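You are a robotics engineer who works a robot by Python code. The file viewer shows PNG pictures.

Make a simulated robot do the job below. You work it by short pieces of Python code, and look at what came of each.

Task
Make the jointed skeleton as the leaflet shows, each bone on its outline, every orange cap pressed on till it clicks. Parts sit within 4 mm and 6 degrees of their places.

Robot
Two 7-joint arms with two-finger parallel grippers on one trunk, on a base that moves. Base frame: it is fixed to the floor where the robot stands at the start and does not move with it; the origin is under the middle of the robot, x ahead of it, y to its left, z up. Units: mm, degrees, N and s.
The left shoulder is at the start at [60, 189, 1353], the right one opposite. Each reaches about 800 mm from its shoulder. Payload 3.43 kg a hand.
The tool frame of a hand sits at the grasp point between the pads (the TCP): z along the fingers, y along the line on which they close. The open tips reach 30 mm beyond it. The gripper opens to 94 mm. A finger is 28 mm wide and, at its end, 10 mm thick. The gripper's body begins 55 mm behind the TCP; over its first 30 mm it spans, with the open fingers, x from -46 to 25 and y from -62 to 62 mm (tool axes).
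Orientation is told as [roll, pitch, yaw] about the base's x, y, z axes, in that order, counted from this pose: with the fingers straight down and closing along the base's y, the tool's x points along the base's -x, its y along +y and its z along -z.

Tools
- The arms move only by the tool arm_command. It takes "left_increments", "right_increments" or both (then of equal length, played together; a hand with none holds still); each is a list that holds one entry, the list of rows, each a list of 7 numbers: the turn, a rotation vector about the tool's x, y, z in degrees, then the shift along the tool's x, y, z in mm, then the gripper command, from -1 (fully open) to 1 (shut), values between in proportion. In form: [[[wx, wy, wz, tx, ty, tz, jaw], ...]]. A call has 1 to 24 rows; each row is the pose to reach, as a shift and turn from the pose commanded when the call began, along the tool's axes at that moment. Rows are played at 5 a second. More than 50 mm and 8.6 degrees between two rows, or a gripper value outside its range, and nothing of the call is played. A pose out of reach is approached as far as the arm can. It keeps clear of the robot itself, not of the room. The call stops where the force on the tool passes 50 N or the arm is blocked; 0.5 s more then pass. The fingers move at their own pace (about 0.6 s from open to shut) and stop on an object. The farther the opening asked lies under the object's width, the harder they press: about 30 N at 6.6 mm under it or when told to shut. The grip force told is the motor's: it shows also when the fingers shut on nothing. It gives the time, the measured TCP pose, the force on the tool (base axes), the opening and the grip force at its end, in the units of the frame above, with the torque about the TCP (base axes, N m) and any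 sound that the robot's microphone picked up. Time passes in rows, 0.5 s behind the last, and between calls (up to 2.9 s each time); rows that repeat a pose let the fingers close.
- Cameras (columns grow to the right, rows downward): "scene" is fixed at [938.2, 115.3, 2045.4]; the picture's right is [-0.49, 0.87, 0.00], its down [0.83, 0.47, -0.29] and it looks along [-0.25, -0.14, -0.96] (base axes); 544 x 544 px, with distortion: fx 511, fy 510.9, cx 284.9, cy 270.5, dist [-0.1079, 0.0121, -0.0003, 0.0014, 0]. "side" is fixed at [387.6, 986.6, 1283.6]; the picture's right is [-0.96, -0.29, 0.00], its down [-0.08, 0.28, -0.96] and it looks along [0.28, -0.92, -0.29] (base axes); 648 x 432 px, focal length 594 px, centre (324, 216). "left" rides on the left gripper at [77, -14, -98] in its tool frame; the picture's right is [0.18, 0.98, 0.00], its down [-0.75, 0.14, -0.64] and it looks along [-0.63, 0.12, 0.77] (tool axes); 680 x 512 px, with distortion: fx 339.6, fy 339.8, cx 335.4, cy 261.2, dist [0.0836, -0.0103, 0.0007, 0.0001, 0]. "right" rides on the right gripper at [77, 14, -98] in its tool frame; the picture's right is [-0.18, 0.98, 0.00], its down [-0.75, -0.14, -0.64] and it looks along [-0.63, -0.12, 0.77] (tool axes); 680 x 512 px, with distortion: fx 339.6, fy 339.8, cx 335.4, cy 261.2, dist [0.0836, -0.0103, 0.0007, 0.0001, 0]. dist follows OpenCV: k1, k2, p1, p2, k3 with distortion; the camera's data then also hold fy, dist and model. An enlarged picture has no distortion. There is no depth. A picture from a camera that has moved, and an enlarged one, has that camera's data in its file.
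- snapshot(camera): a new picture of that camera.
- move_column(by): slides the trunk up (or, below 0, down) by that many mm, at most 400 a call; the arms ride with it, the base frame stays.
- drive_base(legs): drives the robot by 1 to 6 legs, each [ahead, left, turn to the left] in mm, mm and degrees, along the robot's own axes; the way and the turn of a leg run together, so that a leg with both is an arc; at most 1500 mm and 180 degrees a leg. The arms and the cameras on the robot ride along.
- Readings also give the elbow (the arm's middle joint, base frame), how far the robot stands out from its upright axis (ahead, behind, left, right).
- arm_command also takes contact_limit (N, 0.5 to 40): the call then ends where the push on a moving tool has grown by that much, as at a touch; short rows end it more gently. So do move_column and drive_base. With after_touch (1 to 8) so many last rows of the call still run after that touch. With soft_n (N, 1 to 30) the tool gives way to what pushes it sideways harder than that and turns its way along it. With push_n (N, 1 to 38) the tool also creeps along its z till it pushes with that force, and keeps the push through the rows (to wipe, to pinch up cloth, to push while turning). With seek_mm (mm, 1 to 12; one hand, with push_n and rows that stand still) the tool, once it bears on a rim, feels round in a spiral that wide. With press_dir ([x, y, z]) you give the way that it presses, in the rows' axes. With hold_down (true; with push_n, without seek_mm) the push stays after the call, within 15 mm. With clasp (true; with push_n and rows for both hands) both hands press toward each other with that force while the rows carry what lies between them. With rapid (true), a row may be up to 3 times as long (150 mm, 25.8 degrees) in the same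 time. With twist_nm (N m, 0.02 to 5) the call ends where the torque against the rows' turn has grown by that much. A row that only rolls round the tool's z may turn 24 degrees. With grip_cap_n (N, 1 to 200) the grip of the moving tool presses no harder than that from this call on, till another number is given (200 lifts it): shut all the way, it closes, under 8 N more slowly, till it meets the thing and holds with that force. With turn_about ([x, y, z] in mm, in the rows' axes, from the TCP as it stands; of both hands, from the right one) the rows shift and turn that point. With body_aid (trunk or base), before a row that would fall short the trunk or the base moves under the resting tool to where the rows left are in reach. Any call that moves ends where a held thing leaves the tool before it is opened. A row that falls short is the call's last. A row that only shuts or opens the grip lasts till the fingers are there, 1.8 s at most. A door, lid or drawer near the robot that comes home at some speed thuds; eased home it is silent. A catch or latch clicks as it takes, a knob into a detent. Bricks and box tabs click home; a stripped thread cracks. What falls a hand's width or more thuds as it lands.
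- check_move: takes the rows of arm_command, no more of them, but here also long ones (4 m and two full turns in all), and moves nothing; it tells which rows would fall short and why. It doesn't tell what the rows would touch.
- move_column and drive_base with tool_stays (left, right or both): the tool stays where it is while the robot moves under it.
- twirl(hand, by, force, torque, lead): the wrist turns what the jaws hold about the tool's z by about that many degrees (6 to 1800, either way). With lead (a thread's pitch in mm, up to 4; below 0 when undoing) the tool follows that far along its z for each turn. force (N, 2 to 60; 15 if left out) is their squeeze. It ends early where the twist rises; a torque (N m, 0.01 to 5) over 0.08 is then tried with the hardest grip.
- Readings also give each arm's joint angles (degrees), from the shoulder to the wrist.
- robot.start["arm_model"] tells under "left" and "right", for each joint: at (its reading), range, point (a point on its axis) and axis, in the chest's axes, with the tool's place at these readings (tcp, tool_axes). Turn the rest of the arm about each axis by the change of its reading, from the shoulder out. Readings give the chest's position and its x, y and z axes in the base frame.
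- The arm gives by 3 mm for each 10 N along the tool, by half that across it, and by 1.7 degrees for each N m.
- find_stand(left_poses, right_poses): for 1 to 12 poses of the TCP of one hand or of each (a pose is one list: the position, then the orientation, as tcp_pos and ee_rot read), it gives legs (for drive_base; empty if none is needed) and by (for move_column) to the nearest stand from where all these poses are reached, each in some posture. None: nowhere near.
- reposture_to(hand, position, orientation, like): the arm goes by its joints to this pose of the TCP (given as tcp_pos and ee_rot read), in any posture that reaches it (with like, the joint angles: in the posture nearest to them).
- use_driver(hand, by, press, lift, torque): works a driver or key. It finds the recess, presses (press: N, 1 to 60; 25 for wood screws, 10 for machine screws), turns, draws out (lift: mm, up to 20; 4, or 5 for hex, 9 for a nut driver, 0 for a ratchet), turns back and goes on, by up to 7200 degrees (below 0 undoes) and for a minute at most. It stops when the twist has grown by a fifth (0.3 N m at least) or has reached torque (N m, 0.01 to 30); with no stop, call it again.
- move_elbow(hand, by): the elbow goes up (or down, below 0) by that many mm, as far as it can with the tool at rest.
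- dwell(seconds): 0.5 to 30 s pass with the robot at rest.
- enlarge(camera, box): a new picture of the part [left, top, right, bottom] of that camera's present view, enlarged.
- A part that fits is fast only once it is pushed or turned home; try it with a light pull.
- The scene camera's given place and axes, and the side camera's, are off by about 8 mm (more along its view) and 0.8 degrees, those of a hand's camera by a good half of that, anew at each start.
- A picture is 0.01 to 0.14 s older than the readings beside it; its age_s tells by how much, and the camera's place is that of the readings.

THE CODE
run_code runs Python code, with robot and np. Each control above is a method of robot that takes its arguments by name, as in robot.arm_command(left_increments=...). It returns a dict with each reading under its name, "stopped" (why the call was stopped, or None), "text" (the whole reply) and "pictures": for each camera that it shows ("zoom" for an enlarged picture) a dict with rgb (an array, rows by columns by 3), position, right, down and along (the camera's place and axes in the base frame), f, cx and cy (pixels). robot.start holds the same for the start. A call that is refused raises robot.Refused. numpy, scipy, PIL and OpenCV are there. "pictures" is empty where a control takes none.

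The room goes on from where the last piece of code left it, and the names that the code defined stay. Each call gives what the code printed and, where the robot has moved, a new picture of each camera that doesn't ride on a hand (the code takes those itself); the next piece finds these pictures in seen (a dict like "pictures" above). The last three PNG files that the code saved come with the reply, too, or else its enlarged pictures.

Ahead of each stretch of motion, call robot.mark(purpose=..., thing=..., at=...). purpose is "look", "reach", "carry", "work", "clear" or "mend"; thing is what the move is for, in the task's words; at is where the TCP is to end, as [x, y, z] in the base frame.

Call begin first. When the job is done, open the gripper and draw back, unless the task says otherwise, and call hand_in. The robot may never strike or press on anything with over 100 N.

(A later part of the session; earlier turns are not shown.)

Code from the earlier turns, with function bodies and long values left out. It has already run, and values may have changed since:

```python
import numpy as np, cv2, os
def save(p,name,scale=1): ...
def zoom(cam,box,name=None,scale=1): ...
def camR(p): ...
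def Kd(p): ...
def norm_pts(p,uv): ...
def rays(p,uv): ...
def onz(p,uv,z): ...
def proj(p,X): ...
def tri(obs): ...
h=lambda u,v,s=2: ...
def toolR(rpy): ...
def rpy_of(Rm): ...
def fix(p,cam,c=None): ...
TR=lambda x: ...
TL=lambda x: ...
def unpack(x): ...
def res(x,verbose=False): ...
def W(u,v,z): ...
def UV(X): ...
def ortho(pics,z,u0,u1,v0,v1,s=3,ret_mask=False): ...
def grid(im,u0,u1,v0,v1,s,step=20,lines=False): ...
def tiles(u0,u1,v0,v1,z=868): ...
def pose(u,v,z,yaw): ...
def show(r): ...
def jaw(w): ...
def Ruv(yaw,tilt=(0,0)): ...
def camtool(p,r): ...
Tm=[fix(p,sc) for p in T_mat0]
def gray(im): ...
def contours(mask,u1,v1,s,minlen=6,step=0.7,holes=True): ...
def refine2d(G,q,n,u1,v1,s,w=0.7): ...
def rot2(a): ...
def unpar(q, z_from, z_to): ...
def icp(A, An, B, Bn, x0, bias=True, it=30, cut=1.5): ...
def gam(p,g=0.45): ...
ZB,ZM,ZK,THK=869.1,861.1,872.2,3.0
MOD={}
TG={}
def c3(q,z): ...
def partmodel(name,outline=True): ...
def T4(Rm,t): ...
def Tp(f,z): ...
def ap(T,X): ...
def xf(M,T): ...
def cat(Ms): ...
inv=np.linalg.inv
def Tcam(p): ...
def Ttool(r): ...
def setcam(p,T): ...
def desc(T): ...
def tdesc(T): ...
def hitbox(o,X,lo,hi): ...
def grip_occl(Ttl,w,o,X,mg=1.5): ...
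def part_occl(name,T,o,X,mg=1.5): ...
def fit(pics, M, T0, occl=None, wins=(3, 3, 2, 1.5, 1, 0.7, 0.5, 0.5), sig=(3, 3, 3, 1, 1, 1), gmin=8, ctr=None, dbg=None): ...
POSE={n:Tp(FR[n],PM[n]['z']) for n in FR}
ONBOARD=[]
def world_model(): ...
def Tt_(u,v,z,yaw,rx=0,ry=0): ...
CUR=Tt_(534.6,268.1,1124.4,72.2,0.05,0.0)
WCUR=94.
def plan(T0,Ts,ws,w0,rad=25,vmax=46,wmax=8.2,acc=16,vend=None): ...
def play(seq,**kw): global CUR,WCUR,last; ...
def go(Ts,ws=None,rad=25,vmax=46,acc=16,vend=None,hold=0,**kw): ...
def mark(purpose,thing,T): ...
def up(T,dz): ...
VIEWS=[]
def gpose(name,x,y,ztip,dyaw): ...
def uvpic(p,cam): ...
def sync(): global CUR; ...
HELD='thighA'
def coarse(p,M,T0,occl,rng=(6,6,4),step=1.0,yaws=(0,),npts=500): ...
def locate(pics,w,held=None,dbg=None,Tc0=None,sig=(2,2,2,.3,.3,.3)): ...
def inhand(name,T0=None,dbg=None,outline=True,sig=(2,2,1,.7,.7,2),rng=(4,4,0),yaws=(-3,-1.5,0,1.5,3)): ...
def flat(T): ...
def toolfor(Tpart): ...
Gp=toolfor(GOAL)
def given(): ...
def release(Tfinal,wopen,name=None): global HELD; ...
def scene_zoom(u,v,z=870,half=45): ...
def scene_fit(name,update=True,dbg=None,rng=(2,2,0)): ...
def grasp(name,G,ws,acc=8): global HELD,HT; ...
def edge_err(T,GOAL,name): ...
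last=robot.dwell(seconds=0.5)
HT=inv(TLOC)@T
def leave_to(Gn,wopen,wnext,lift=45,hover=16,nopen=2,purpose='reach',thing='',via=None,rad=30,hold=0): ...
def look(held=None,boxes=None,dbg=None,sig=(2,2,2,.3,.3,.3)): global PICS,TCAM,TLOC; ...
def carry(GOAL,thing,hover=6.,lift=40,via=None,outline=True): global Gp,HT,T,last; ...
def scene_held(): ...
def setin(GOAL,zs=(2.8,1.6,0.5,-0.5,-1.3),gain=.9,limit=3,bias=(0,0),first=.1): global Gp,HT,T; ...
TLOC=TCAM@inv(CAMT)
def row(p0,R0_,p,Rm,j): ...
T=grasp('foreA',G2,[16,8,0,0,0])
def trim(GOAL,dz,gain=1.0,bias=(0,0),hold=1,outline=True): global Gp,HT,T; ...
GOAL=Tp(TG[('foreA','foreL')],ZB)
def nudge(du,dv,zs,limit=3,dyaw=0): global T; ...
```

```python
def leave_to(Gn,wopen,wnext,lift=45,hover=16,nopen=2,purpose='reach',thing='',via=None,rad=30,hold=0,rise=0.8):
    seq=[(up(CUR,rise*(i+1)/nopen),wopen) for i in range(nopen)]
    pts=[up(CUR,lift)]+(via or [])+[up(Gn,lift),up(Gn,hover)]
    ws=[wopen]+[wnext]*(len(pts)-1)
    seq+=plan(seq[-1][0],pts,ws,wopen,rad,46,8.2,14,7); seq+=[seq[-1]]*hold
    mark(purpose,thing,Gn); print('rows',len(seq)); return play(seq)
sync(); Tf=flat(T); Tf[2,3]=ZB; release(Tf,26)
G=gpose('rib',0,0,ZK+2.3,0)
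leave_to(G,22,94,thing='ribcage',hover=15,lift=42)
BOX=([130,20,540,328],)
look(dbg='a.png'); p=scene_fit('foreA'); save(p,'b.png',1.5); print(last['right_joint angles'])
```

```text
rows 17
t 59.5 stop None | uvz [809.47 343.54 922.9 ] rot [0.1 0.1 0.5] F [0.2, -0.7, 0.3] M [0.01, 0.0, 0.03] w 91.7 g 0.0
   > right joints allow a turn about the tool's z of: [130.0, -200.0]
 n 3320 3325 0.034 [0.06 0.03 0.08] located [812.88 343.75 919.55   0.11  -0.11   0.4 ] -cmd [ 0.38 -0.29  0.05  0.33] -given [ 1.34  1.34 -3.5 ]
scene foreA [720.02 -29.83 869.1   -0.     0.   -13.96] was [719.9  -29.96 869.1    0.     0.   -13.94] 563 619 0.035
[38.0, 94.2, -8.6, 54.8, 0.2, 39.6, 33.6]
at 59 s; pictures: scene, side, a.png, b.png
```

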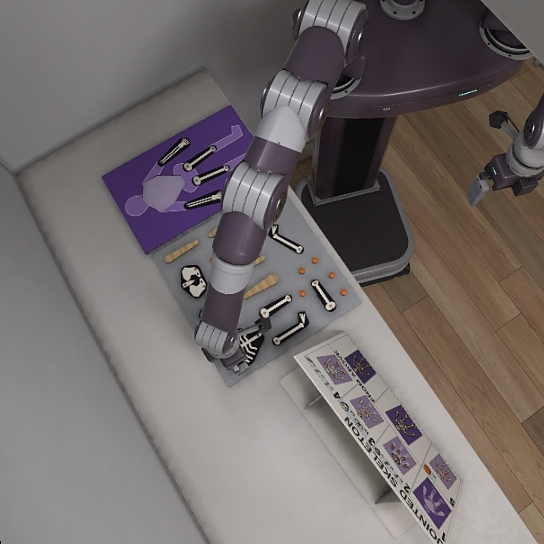

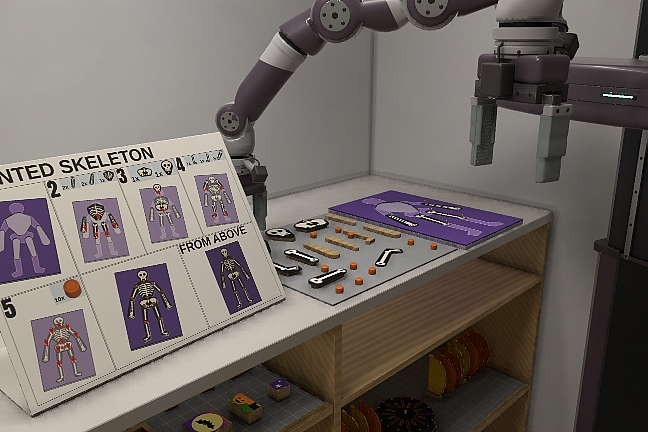

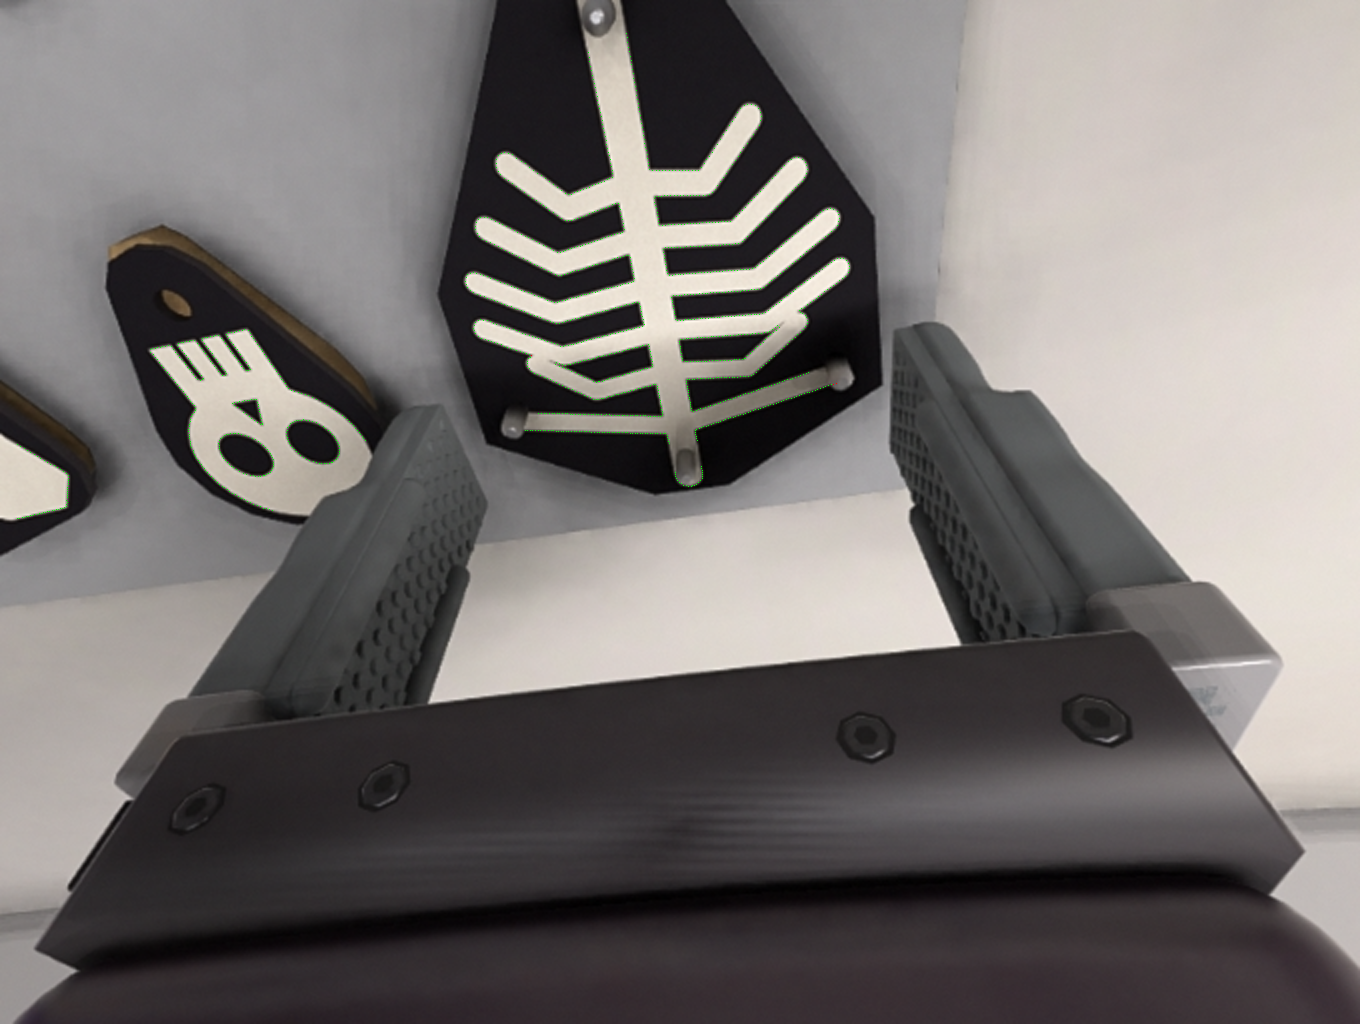

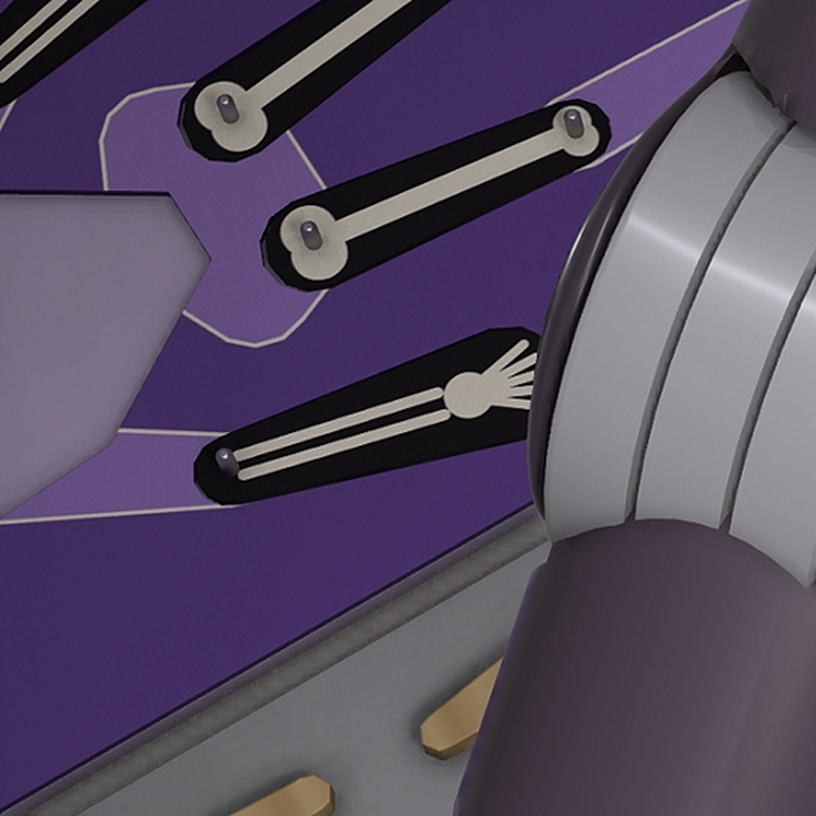

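```python
G=Tt_(812.6,344.03,ZK+2.2+30,tdesc(TLOC)[5]); THING='ribcage'
T=grasp('rib',G,[86,80,75,75]); save(PICS[1],'a.png',1.5)
```

```text
t 61.7 stop None | uvz [807.85 343.81 907.  ] rot [-0.5  0.   0.5] F [0.4, 0.5, -0.4] M [0.06, 0.05, -0.02] w 79.8 g 18.4
   > right joints allow a turn about the tool's z of: [130.0, -200.0]
 n 458 458 0.036 [0.36 0.31 0.66] located [810.97 344.36 904.49  -0.22  -0.16   0.41] -cmd [-1.63  0.33  0.09  0.01] -given [ 0.15  0.78 -2.61]
rib {'n': 3325, 'of': 3367, 'mad': 0.036, 'bias': np.float64(-0.03), 'sd': array([0.03, 0.02, 0.05, 0.06, 0.05, 0.03])} 
 world [811.52 344.31 873.24  -0.2   -0.01   0.22] in tool [-0.47  0.07 31.25 -0.01  0.15  0.19]
at 62 s; pictures: scene, side, a.png
```

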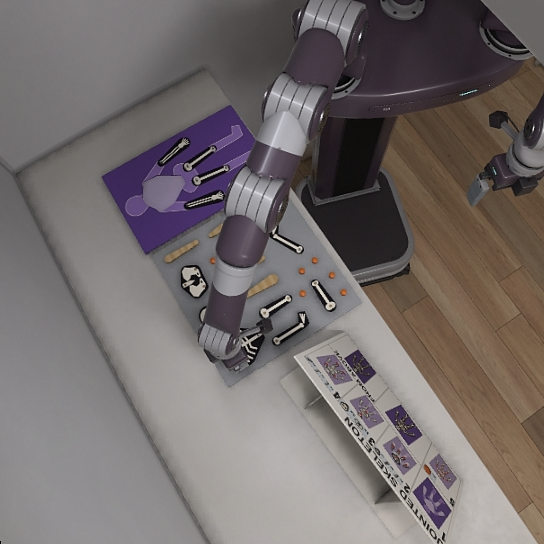

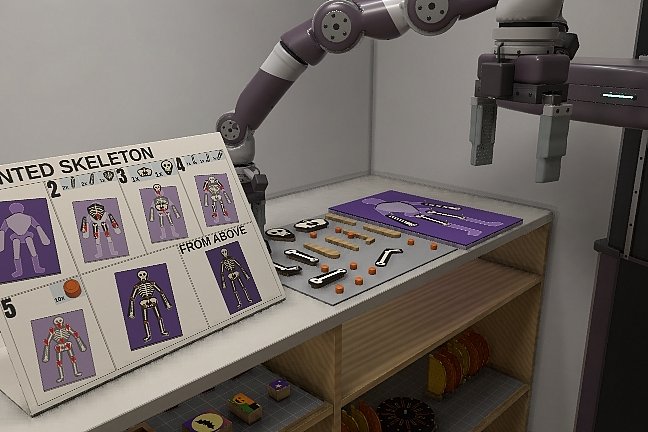

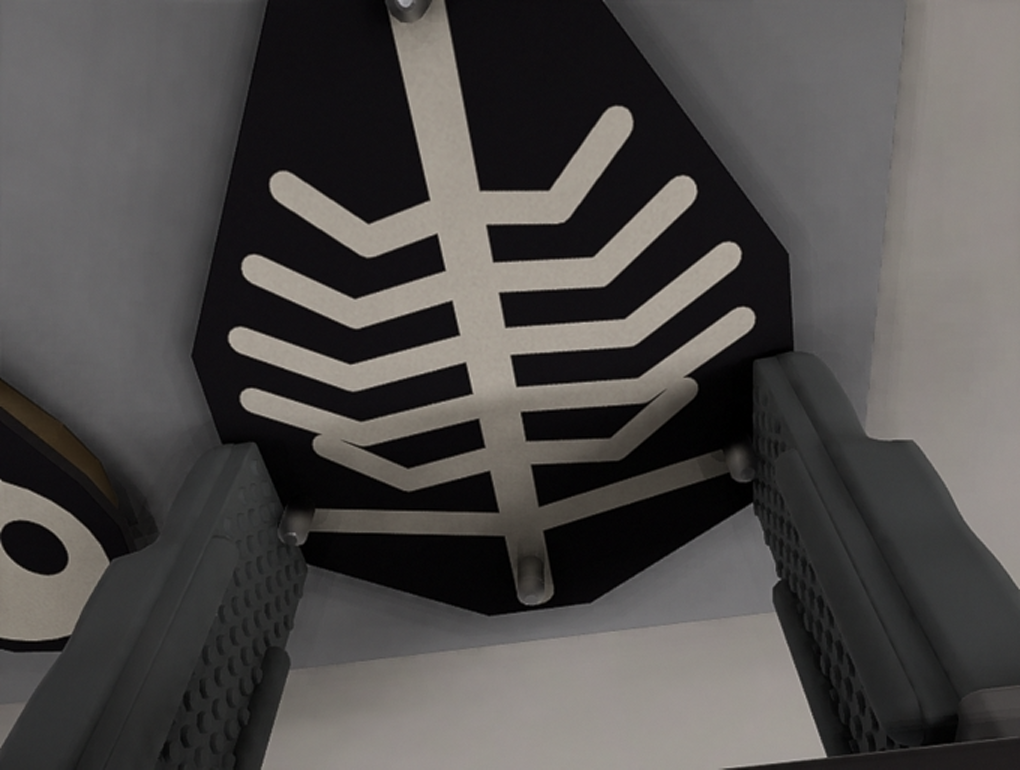

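```python
GOAL=Tp(TG[('rib','rib')],ZB)
TLOC[2,3]=ZK+31.25
BOX=([130,20,540,328],[0,0,340,256],[340,0,680,256])
carry(GOAL,'ribcage',hover=7.5); scene_held(); save(gam(PICS[0],.6),'a.png',2)
```

```text
rows 19
t 66.3 stop None | uvz [772.17 -99.65 911.7 ] rot [ 0.  -0.1  0.1] F [0.3, -0.6, 0.1] M [0.03, 0.0, 0.02] w 79.8 g 18.3
   > right joints allow a turn about the tool's z of: [190.0, -150.0]
 n 2021 2044 0.037 [0.05 0.07 0.05] located [ 774.05 -101.73  908.79    0.08   -0.41    0.  ] -cmd [-1.09  0.08  0.94 -0.31] -given [-1.02 -2.23 -3.55]
rib {'n': 4682, 'of': 4937, 'mad': 0.032, 'bias': np.float64(-0.03), 'sd': array([0.03, 0.02, 0.06, 0.05, 0.06, 0.03])} 
 world [ 774.78 -101.62  877.55    0.1    -0.25   -0.2 ] in tool [-0.5   0.07 31.25 -0.02  0.15  0.2 ]
 goal [ 775.69 -101.85  869.1     0.      0.      0.13] err [-0.92  0.23  8.45  0.1  -0.25 -0.32] worst 1.247143012222424
 scene sees [ 774.98 -101.2    -0.21] diff [ 0.2   0.42 -0.02] 537 537
at 66 s; pictures: scene, side, a.png
```

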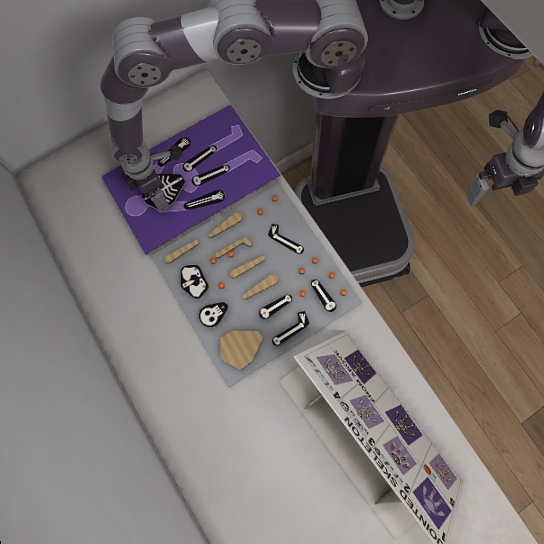

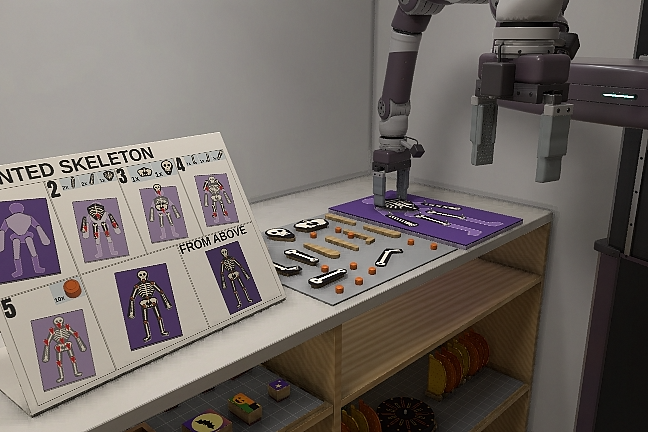

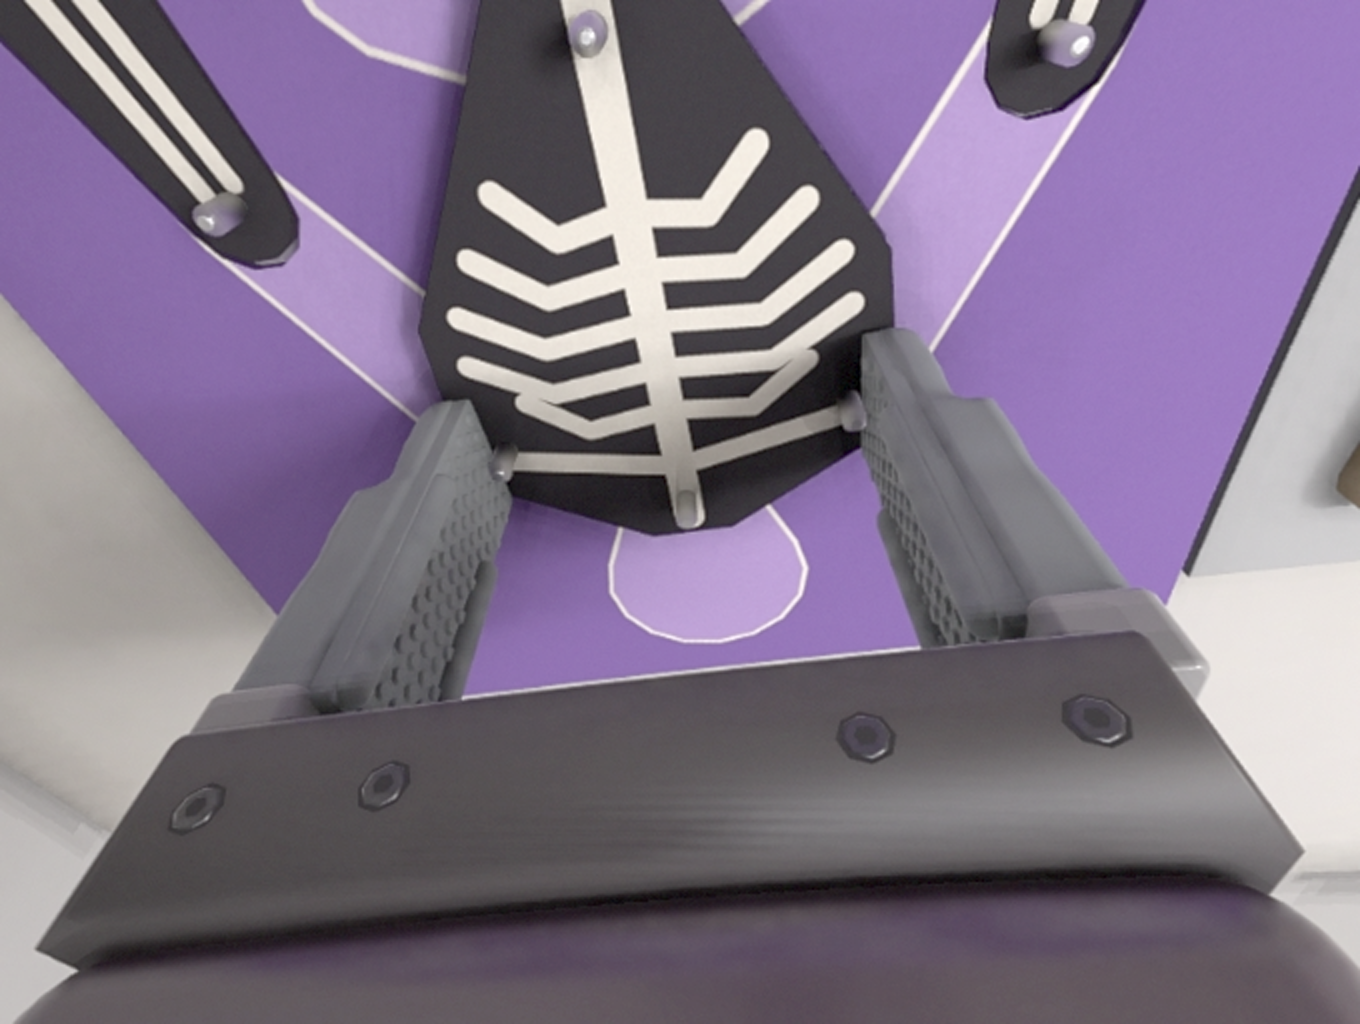

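```python
trim(GOAL,4.3,gain=.9); scene_held();
def fit_err(T,GOAL,name):
    # how far the outline sticks out toward the pocket wall (play is 0.85)
    M=MOD[name]; o=c3(M['oq'],0); d=(ap(flat(T),o)-ap(GOAL,o))[:,:2]; return (d*(M['on']@GOAL[:2,:2].T)).sum(1).max()
print(fit_err(T,GOAL,HELD))
```

```text
t 67.0 stop None | uvz [ 772.73 -100.71  908.2 ] rot [-0.2  0.   0.5] F [-0.3, -0.5, -0.5] M [0.03, 0.01, 0.0] w 79.8 g 18.3
   > right joints allow a turn about the tool's z of: [190.0, -150.0]
 n 1977 2004 0.037 [0.05 0.06 0.05] located [ 774.64 -102.33  904.68    0.11   -0.28    0.56] -cmd [-0.24 -0.39  0.04  0.27] -given [ 0.72 -1.78 -2.21]
rib {'n': 4717, 'of': 4936, 'mad': 0.032, 'bias': np.float64(-0.03), 'sd': array([0.03, 0.02, 0.06, 0.05, 0.06, 0.03])} 
 world [ 775.3  -102.21  873.42    0.13   -0.15    0.36] in tool [-0.51  0.06 31.26 -0.02  0.13  0.2 ]
 err [-0.39 -0.35  4.32  0.13 -0.15  0.23] worst 0.8144538039627559
 scene sees [ 775.42 -102.06    0.34] diff [ 0.12  0.15 -0.02] 529 529
0.7484951555931307
at 67 s; pictures: scene, side, 194_zoom.png, 195_zoom.png, 196_zoom.png
```

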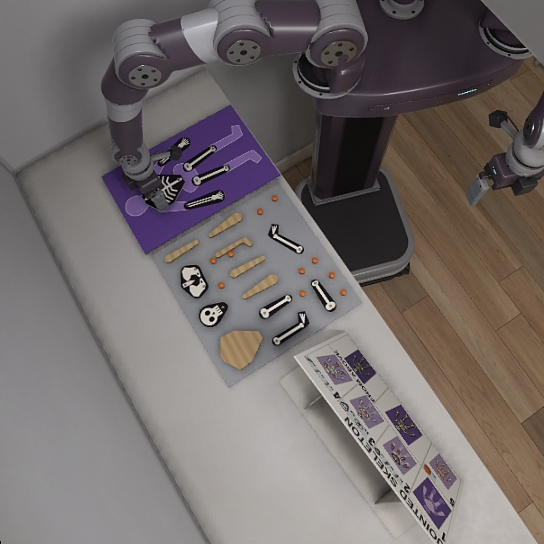

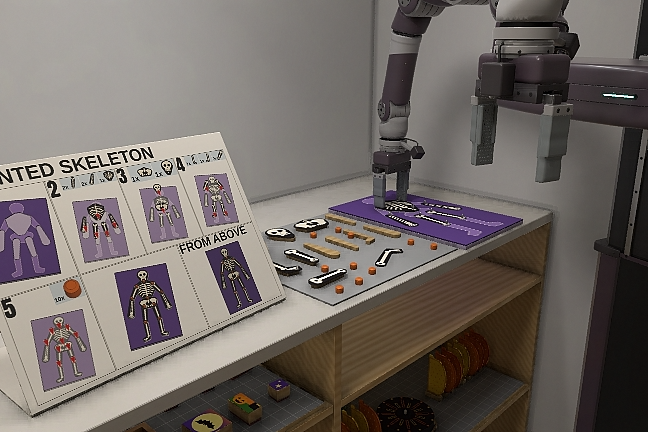

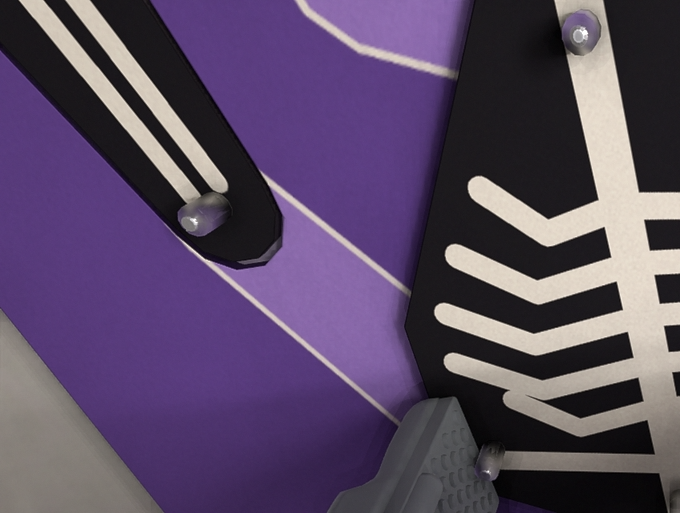

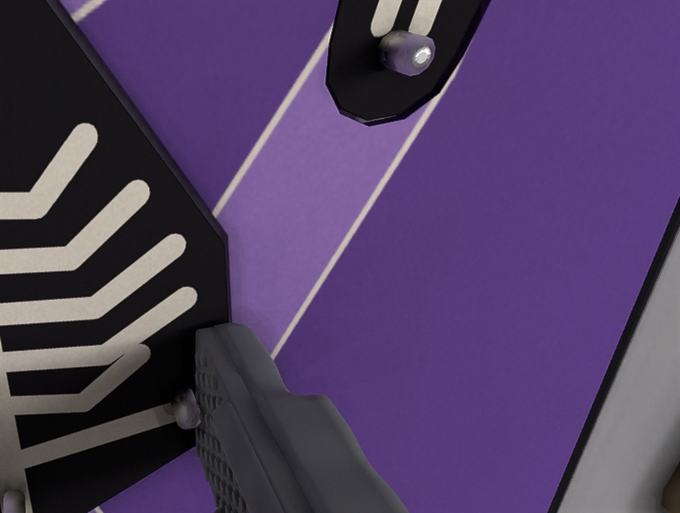

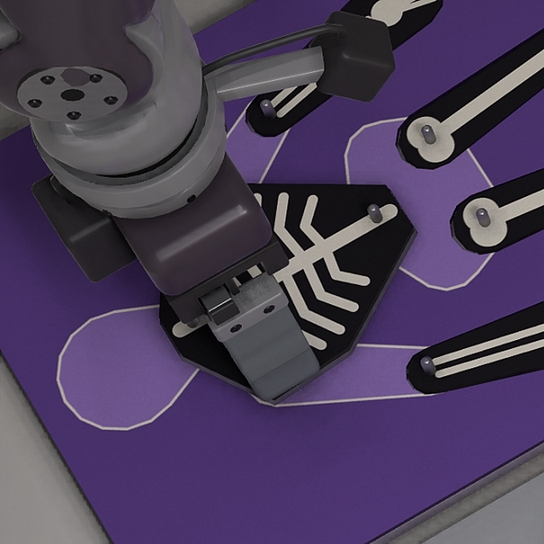

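```python
nudge(0.3,0.25,(-0.3,-1.0,-2.0,-3.0,-4.0,-4.8,-5.5)); save(gam(PICS[0],.6),'a.png',2)
```

```text
t 69.2 stop stopped in row 7 (right hand): the force on the tool changed by as much as was asked; the commanded pose now lies on the row's line, as far along as the tool got | uvz [ 773.07 -100.08  902.8 ] rot [-0.2  0.   0.5] F [-0.2, -0.4, 0.9] M [-0.04, 0.02, -0.02] w 79.8 g 18.4
   > right joints allow a turn about the tool's z of: [190.0, -150.0]
   > stopped in row 7 (right hand): the force on the tool changed by as much as was asked; the commanded pose now lies on the row's line, as far along as the tool got
 n 1979 2005 0.036 [0.05 0.05 0.05] located [ 775.12 -101.41  900.47    0.03   -0.3     0.5 ] -cmd [ 0.18  0.67  1.29 -0.06] -given [-0.73 -1.59 -3.2 ]
rib {'n': 4124, 'of': 4132, 'mad': 0.029, 'bias': np.float64(-0.03), 'sd': array([0.04, 0.02, 0.08, 0.06, 0.07, 0.03])} 
 world [ 775.81 -101.34  869.17    0.05    0.02    0.3 ] in tool [-0.52  0.05 31.3  -0.02  0.32  0.2 ]
 err [0.11 0.51 0.07 0.05 0.02 0.17] rigid [ 0.1   0.53  0.11  0.05 -0.17  0.17] worst 0.6255163308023584
at 69 s; pictures: scene, side, a.png
```

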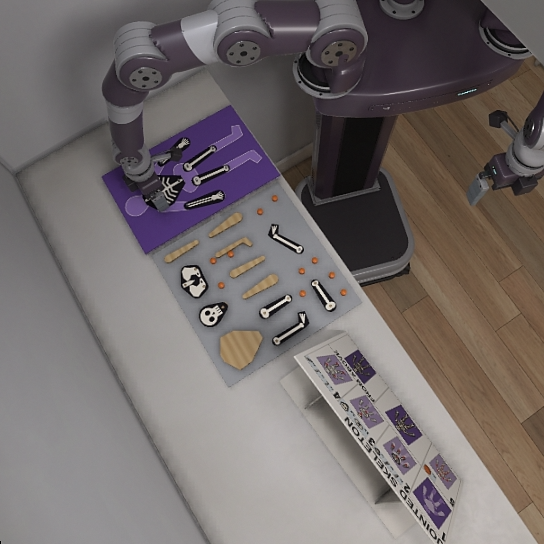

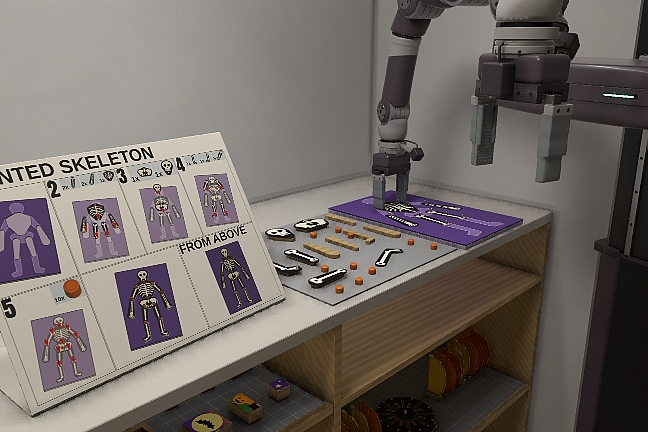

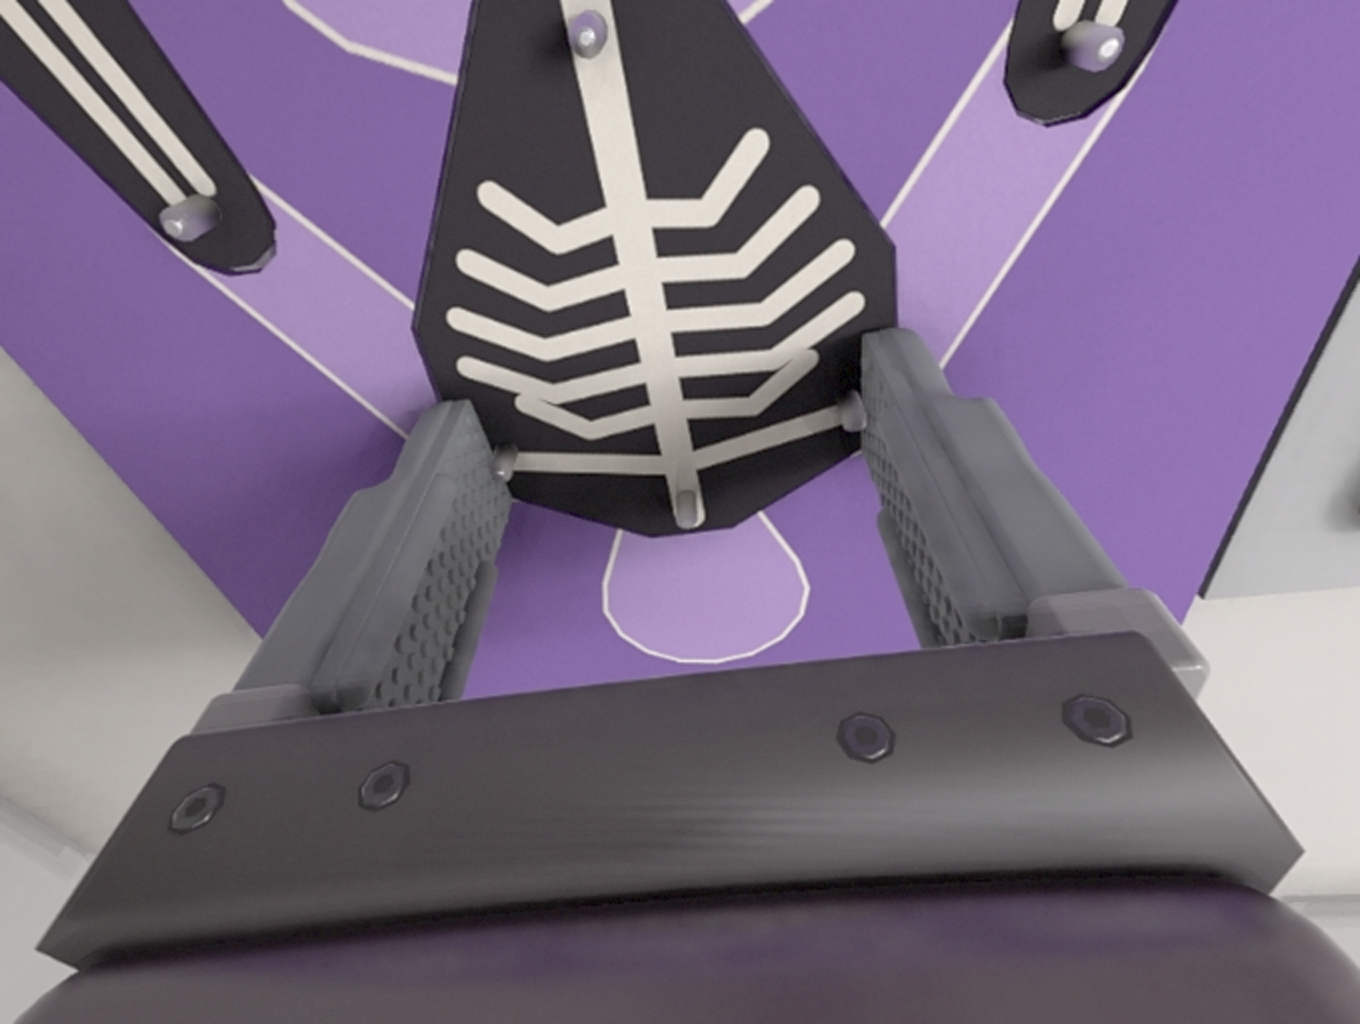

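```python
sync(); Tf=flat(T); Tf[2,3]=ZB; release(Tf,94)
G=gpose('pelvis',-19.0,0,ZK-THK-0.3,90); print(tdesc(G))
leave_to(G,93,73,thing='pelvis',hover=11,lift=44,hold=1)
BOX=([130,60,540,368],)
look(dbg='a.png'); THING='pelvis'
for n in ('rib','foreB','thighA'): p=scene_fit(n)
p=scene_zoom(760,-102); save(p,'b.png',2)
```

```text
[806.27 149.09 898.9    0.     0.    85.01]
rows 19
t 73.4 stop None | uvz [805.01 150.21 912.2 ] rot [ 0.1  0.  84.9] F [-0.2, 0.0, 0.9] M [0.0, 0.04, 0.01] w 72.6 g 0.1
   > right joints allow a turn about the tool's z of: [240.0, -100.0]
 n 1186 1186 0.041 [0.1  0.05 0.14] located [807.22 149.86 910.01   0.05  -0.41  84.9 ] -cmd [ 0.95  0.77  0.11 -0.11] -given [ 2.97 -1.81 -2.86]
scene rib [ 777.4  -102.32  869.1     0.     -0.      2.48] was [ 775.81 -101.34  869.1     0.      0.      0.3 ] 48 1411 0.132
scene foreB [ 718.82 -173.33  869.1     0.      0.     13.03] was [ 719.59 -174.46  869.1     0.      0.     13.66] 36 617 0.089
scene thighA [ 663.73 -129.15  869.1    -0.     -0.      5.72] was [ 666.52 -125.46  869.1     0.      0.      7.13] 44 346 0.202
at 73 s; pictures: scene, side, a.png, b.png
```

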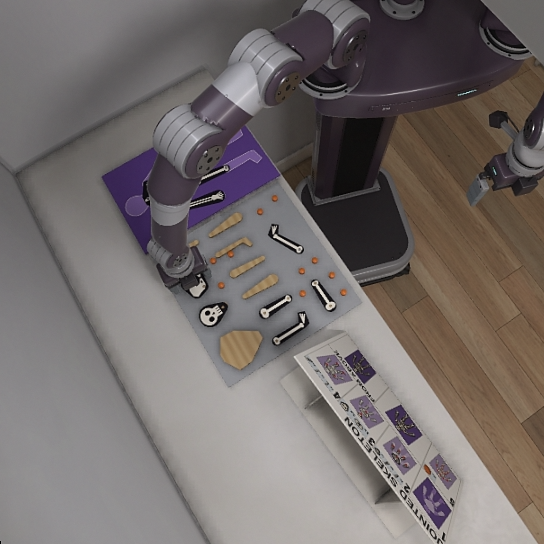

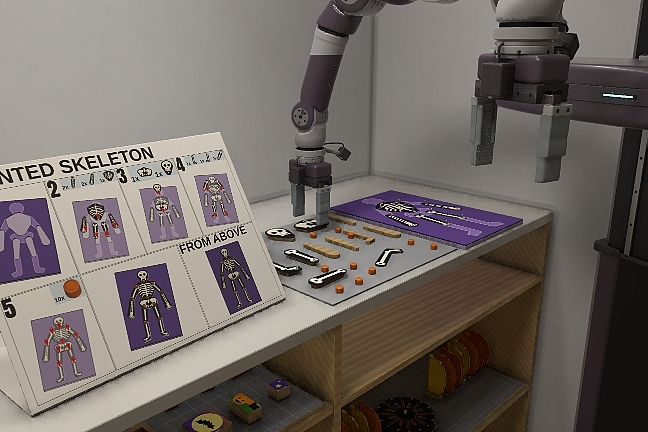

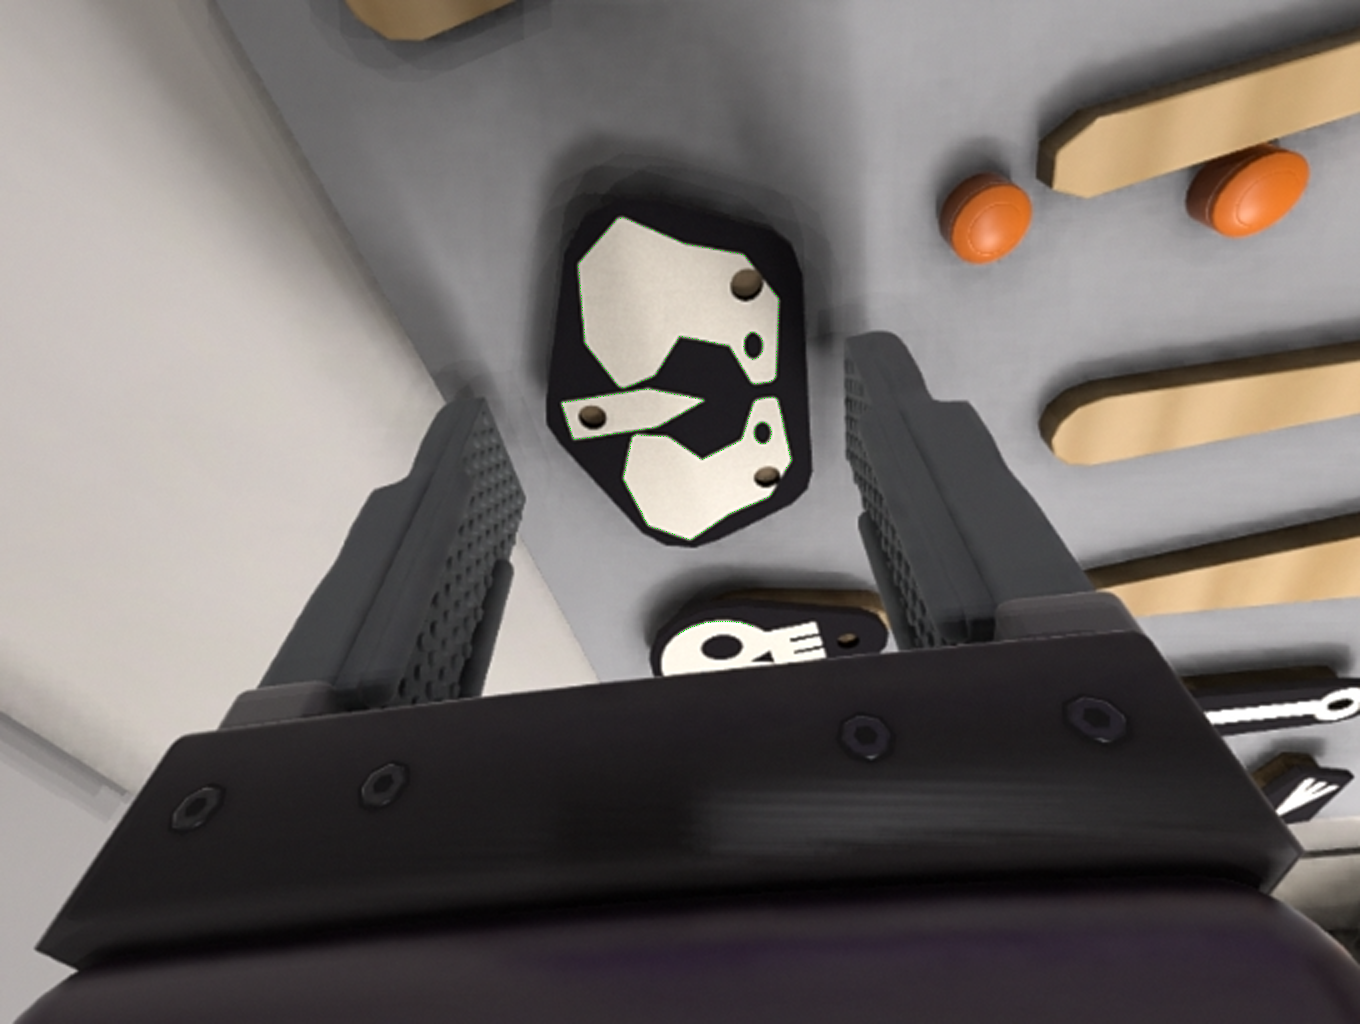

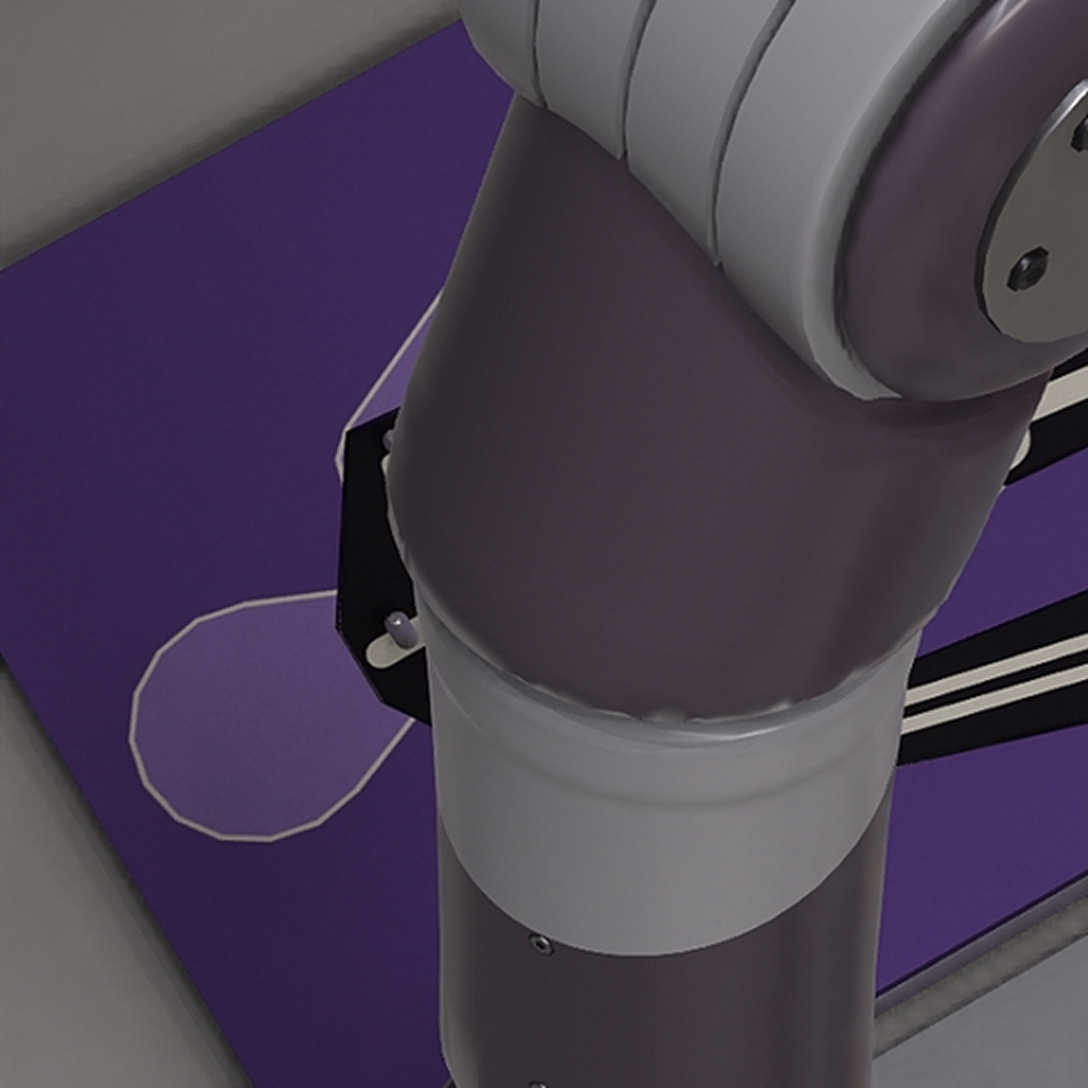

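```python
POSE['rib']=Tp([775.81,-101.34,0.3],ZB); POSE['foreB']=Tp([719.59,-174.46,13.66],ZB); POSE['thighA']=Tp([666.52,-125.46,7.13],ZB)
def scene_fit(name,update=True,dbg=None,rng=(2,2,0)):
    M=partmodel(name,False); c=ap(POSE[name],M['Q']).mean(0); p=scene_zoom(*c)
    def oc(o,X):
        hit=np.zeros(len(X),bool)
        for n in ONBOARD:
            if n!=name and POSE[n][2,3]>POSE[name][2,3]+1: hit|=part_occl(n,POSE[n],o,X,1.5)
        return hit
    try:
        T=coarse(p,M,POSE[name],oc,rng,.7,(-2,-1,0,1,2))
        T,info=fit([p],M,T,oc,wins=(1.5,1,.7,.5,.5),sig=(2,2,.001,.001,.001,2),dbg=dbg,gmin=25)
    except Exception as e: print('scene',name,'hidden'); return p
    good=info['n']>.6*info['of'] and info['mad']<.06
    print('scene',name,desc(T)[[0,1,5]] if good else 'HIDDEN','was',desc(POSE[name])[[0,1,5]],info['n'],info['of'],info['mad'])
    if update and good: POSE[name]=flat(T)
    return p
PIN={'neck':('rib',20.0,0),'waist':('rib',-70.3,0),'shL':('rib',0.2,38.5),'shR':('rib',0.2,-38.5),'hipR':('thighA',.24,0),'kneeR':('thighA',-80.56,0),'hipL':('thighB',-.12,0),'kneeL':('thighB',-81.0,0),'elbR':('foreB',.27,0),'elbL':('foreA',.38,0)}
def pinpos(k,poses=None): n,x,y=PIN[k]; return ap((poses or POSE)[n],[x,y,0])
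def pincrop(p,c,half=9,S=300,hs=((0,2.5),(8.5,2.5),(11,1.0))):
    a=proj(p,c+[0,0,5])[0]; sc_=p['f']/np.linalg.norm(c-p['position']); k=S/(2*half*sc_)
    A=np.array([[k,0,S/2-k*a[0]],[0,k,S/2-k*a[1]]]); im=cv2.warpAffine(gam(p,.7),A,(S,S),flags=cv2.INTER_CUBIC)
    an=np.radians(np.arange(0,360,15))
    for z,r in hs:
        for q in proj(p,c+np.c_[r*np.cos(an),r*np.sin(an),np.full(len(an),z)]): cv2.circle(im,tuple(np.round(A@np.r_[q,1]).astype(int).tolist()),1,(0,255,0),-1)
    return im
V=VIEWS[-2]; ps=[setcam(p,V['Tc']) for p in V['pics']]
V0=[v for v in VIEWS if v['held'] is None and abs(v['cur'][1,3]-344)<3][0]; ps0=[setcam(p,V0['Tc']) for p in V0['pics']]
r1=[pincrop(ps[i],pinpos(k)) for k,i in (('neck',1),('waist',2),('elbR',2),('elbL',3))]
r2=[pincrop(ps0[i],pinpos(k,V0['pose'])) for k,i in (('neck',1),('waist',0),('shL',1),('shR',1))]
def bestpic(Ts,X): return max(Ts,key=lambda p:-np.linalg.norm(proj(p,W(*X))[0]-272))
r3=[]
for k in ('neck','waist','shL','shR'):
    X=pinpos(k,V0['pose']); p=bestpic(Tm,X); r3.append(pincrop(setcam(p,Tcam(p)),X))
save(np.vstack([np.hstack(r) for r in (r1,r2,r3)]),'a.png')
```

```text
at 73 s; pictures: a.png
```

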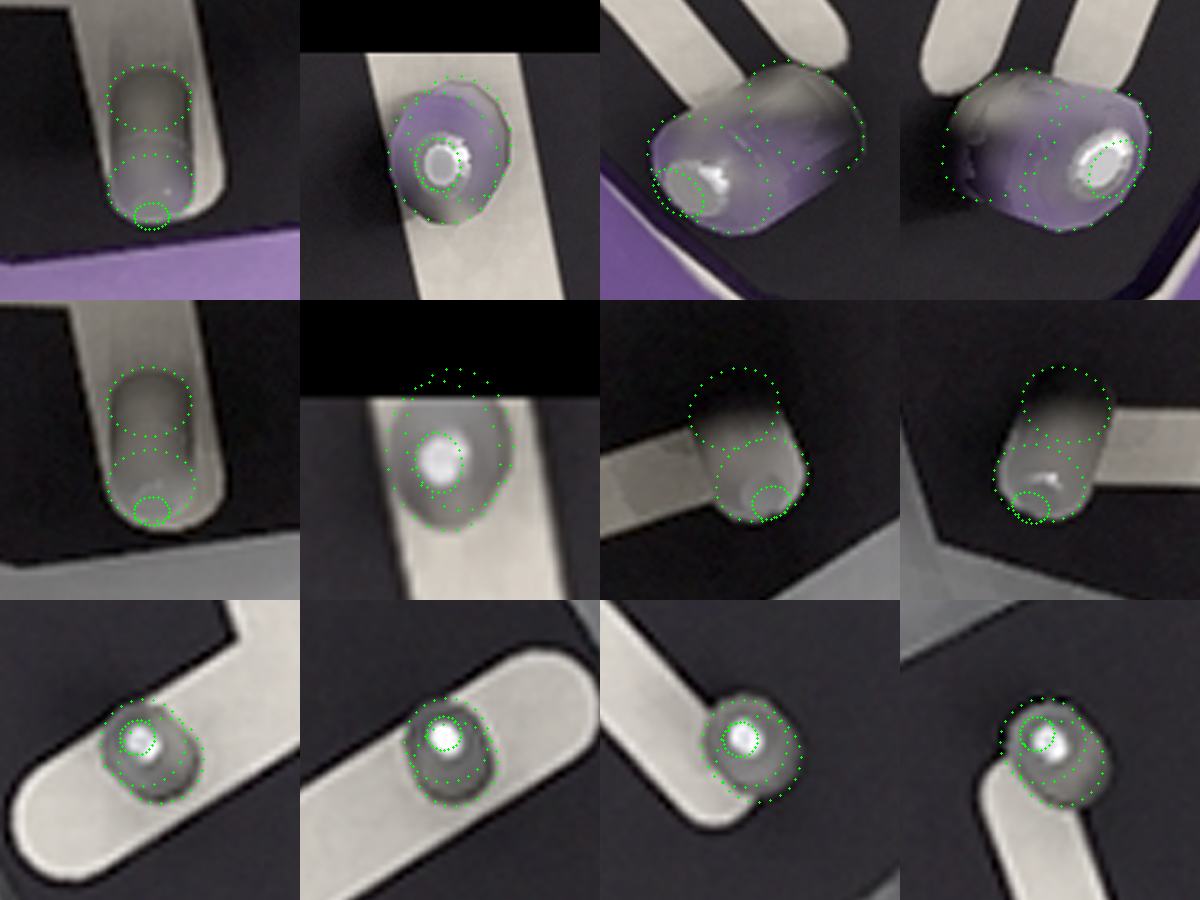

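```python
PIN['shL']=('rib',0.15,38.3); PIN['shR']=('rib',0.15,-38.3); PIN['waist']=('rib',-70.25,0)
def edge_grasp(name,G,ws,tol=.8,acc=6):
    global HELD,HT,T
    sync(); G=G.copy(); d=tdesc(G); c=tdesc(CUR)
    if abs(d[5]-c[5])<.6: G=Tt_(d[0],d[1],d[2],c[5])
    play(plan(CUR,[G],[WCUR],WCUR,acc=acc)); look(); dz=G[2,3]-TLOC[2,3]; sync()
    G2=up(CUR,dz if abs(dz)>tol else 0); print('dz',dz)
    play([(G2,w) for w in ws]); HELD=name; HT=inv(G2)@POSE[name]
    look(HT); T=inhand(name,POSE[name]); HT=inv(TLOC)@T; return T
T=edge_grasp('pelvis',G,[66,61,54,54]); save(PICS[1],'a.png',1.5)
zoom('side',[275,195,345,242],'b.png',1.5);
```

```text
t 74.5 stop None | uvz [803.54 149.77 901.8 ] rot [ 0.   0.  84.9] F [0.0, -0.8, -0.7] M [-0.01, -0.01, 0.02] w 72.6 g 0.1
   > right joints allow a turn about the tool's z of: [240.0, -100.0]
 n 1112 1112 0.038 [0.07 0.06 0.13] located [805.23 150.16 899.46  -0.02  -0.4   84.85] -cmd [-1.04  1.07  0.56 -0.04] -given [ 0.7  -0.92 -2.31]
dz -0.5587864115738057
t 76.0 stop None | uvz [803.18 150.03 902.1 ] rot [ 0.   0.2 85. ] F [-0.2, -0.3, 0.8] M [0.07, 0.05, 0.03] w 59.1 g 23.6
   > right joints allow a turn about the tool's z of: [240.0, -100.0]
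code24:7: RuntimeWarning: Mean of empty slice.
  X=X[ok];N=N[ok]; k=np.linspace(0,len(X)-1,min(npts,len(X))).astype(int); X=X[k];N=N[k]; ctr=X.mean(0); best=(-1e9,None)
numpy/_core/_methods.py:136: RuntimeWarning: invalid value encountered in divide
  ret = um.true_divide(
code24:14: RuntimeWarning: Mean of empty slice.
  sc_=np.clip(val,-40,40).mean(1); i=sc_.argmax()
Traceback (most recent call last):
  File "code36", line 6, in look
    TCAM,info=locate(PICS,last['right_gripper_width'],held,dbg,sig=sig); TLOC=TCAM@inv(CAMT)
              ~~~~~~^^^^^^^^^^^^^^^^^^^^^^^^^^^^^^^^^^^^^^^^^^^^^^^^^^^
  File "code24", line 29, in locate
    T,info=fit(ps,M,T,oc,ctr=Tt[:3,3],sig=sig,dbg=dbg,wins=(1.5,1.5,1,1,.7,.5,.5))
           ~~~^^^^^^^^^^^^^^^^^^^^^^^^^^^^^^^^^^^^^^^^^^^^^^^^^^^^^^^^^^^^^^^^^^^^
  File "code20", line 47, in fit
    x=np.zeros(7); Q0=ap(T0,M['Q']); N0=M['N']@T0[:3,:3].T; ctr=Q0.mean(0) if ctr is None else np.array(ctr); oks=None
                      ~~^^^^^^^^^^^
  File "code20", line 15, in ap
    def ap(T,X): return np.asarray(X)@T[:3,:3].T+T[:3,3]
                                      ~^^^^^^^
TypeError: 'NoneType' object is not subscriptable
at 76 s; pictures: scene, side, 214_zoom.png, 217_zoom.png
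```

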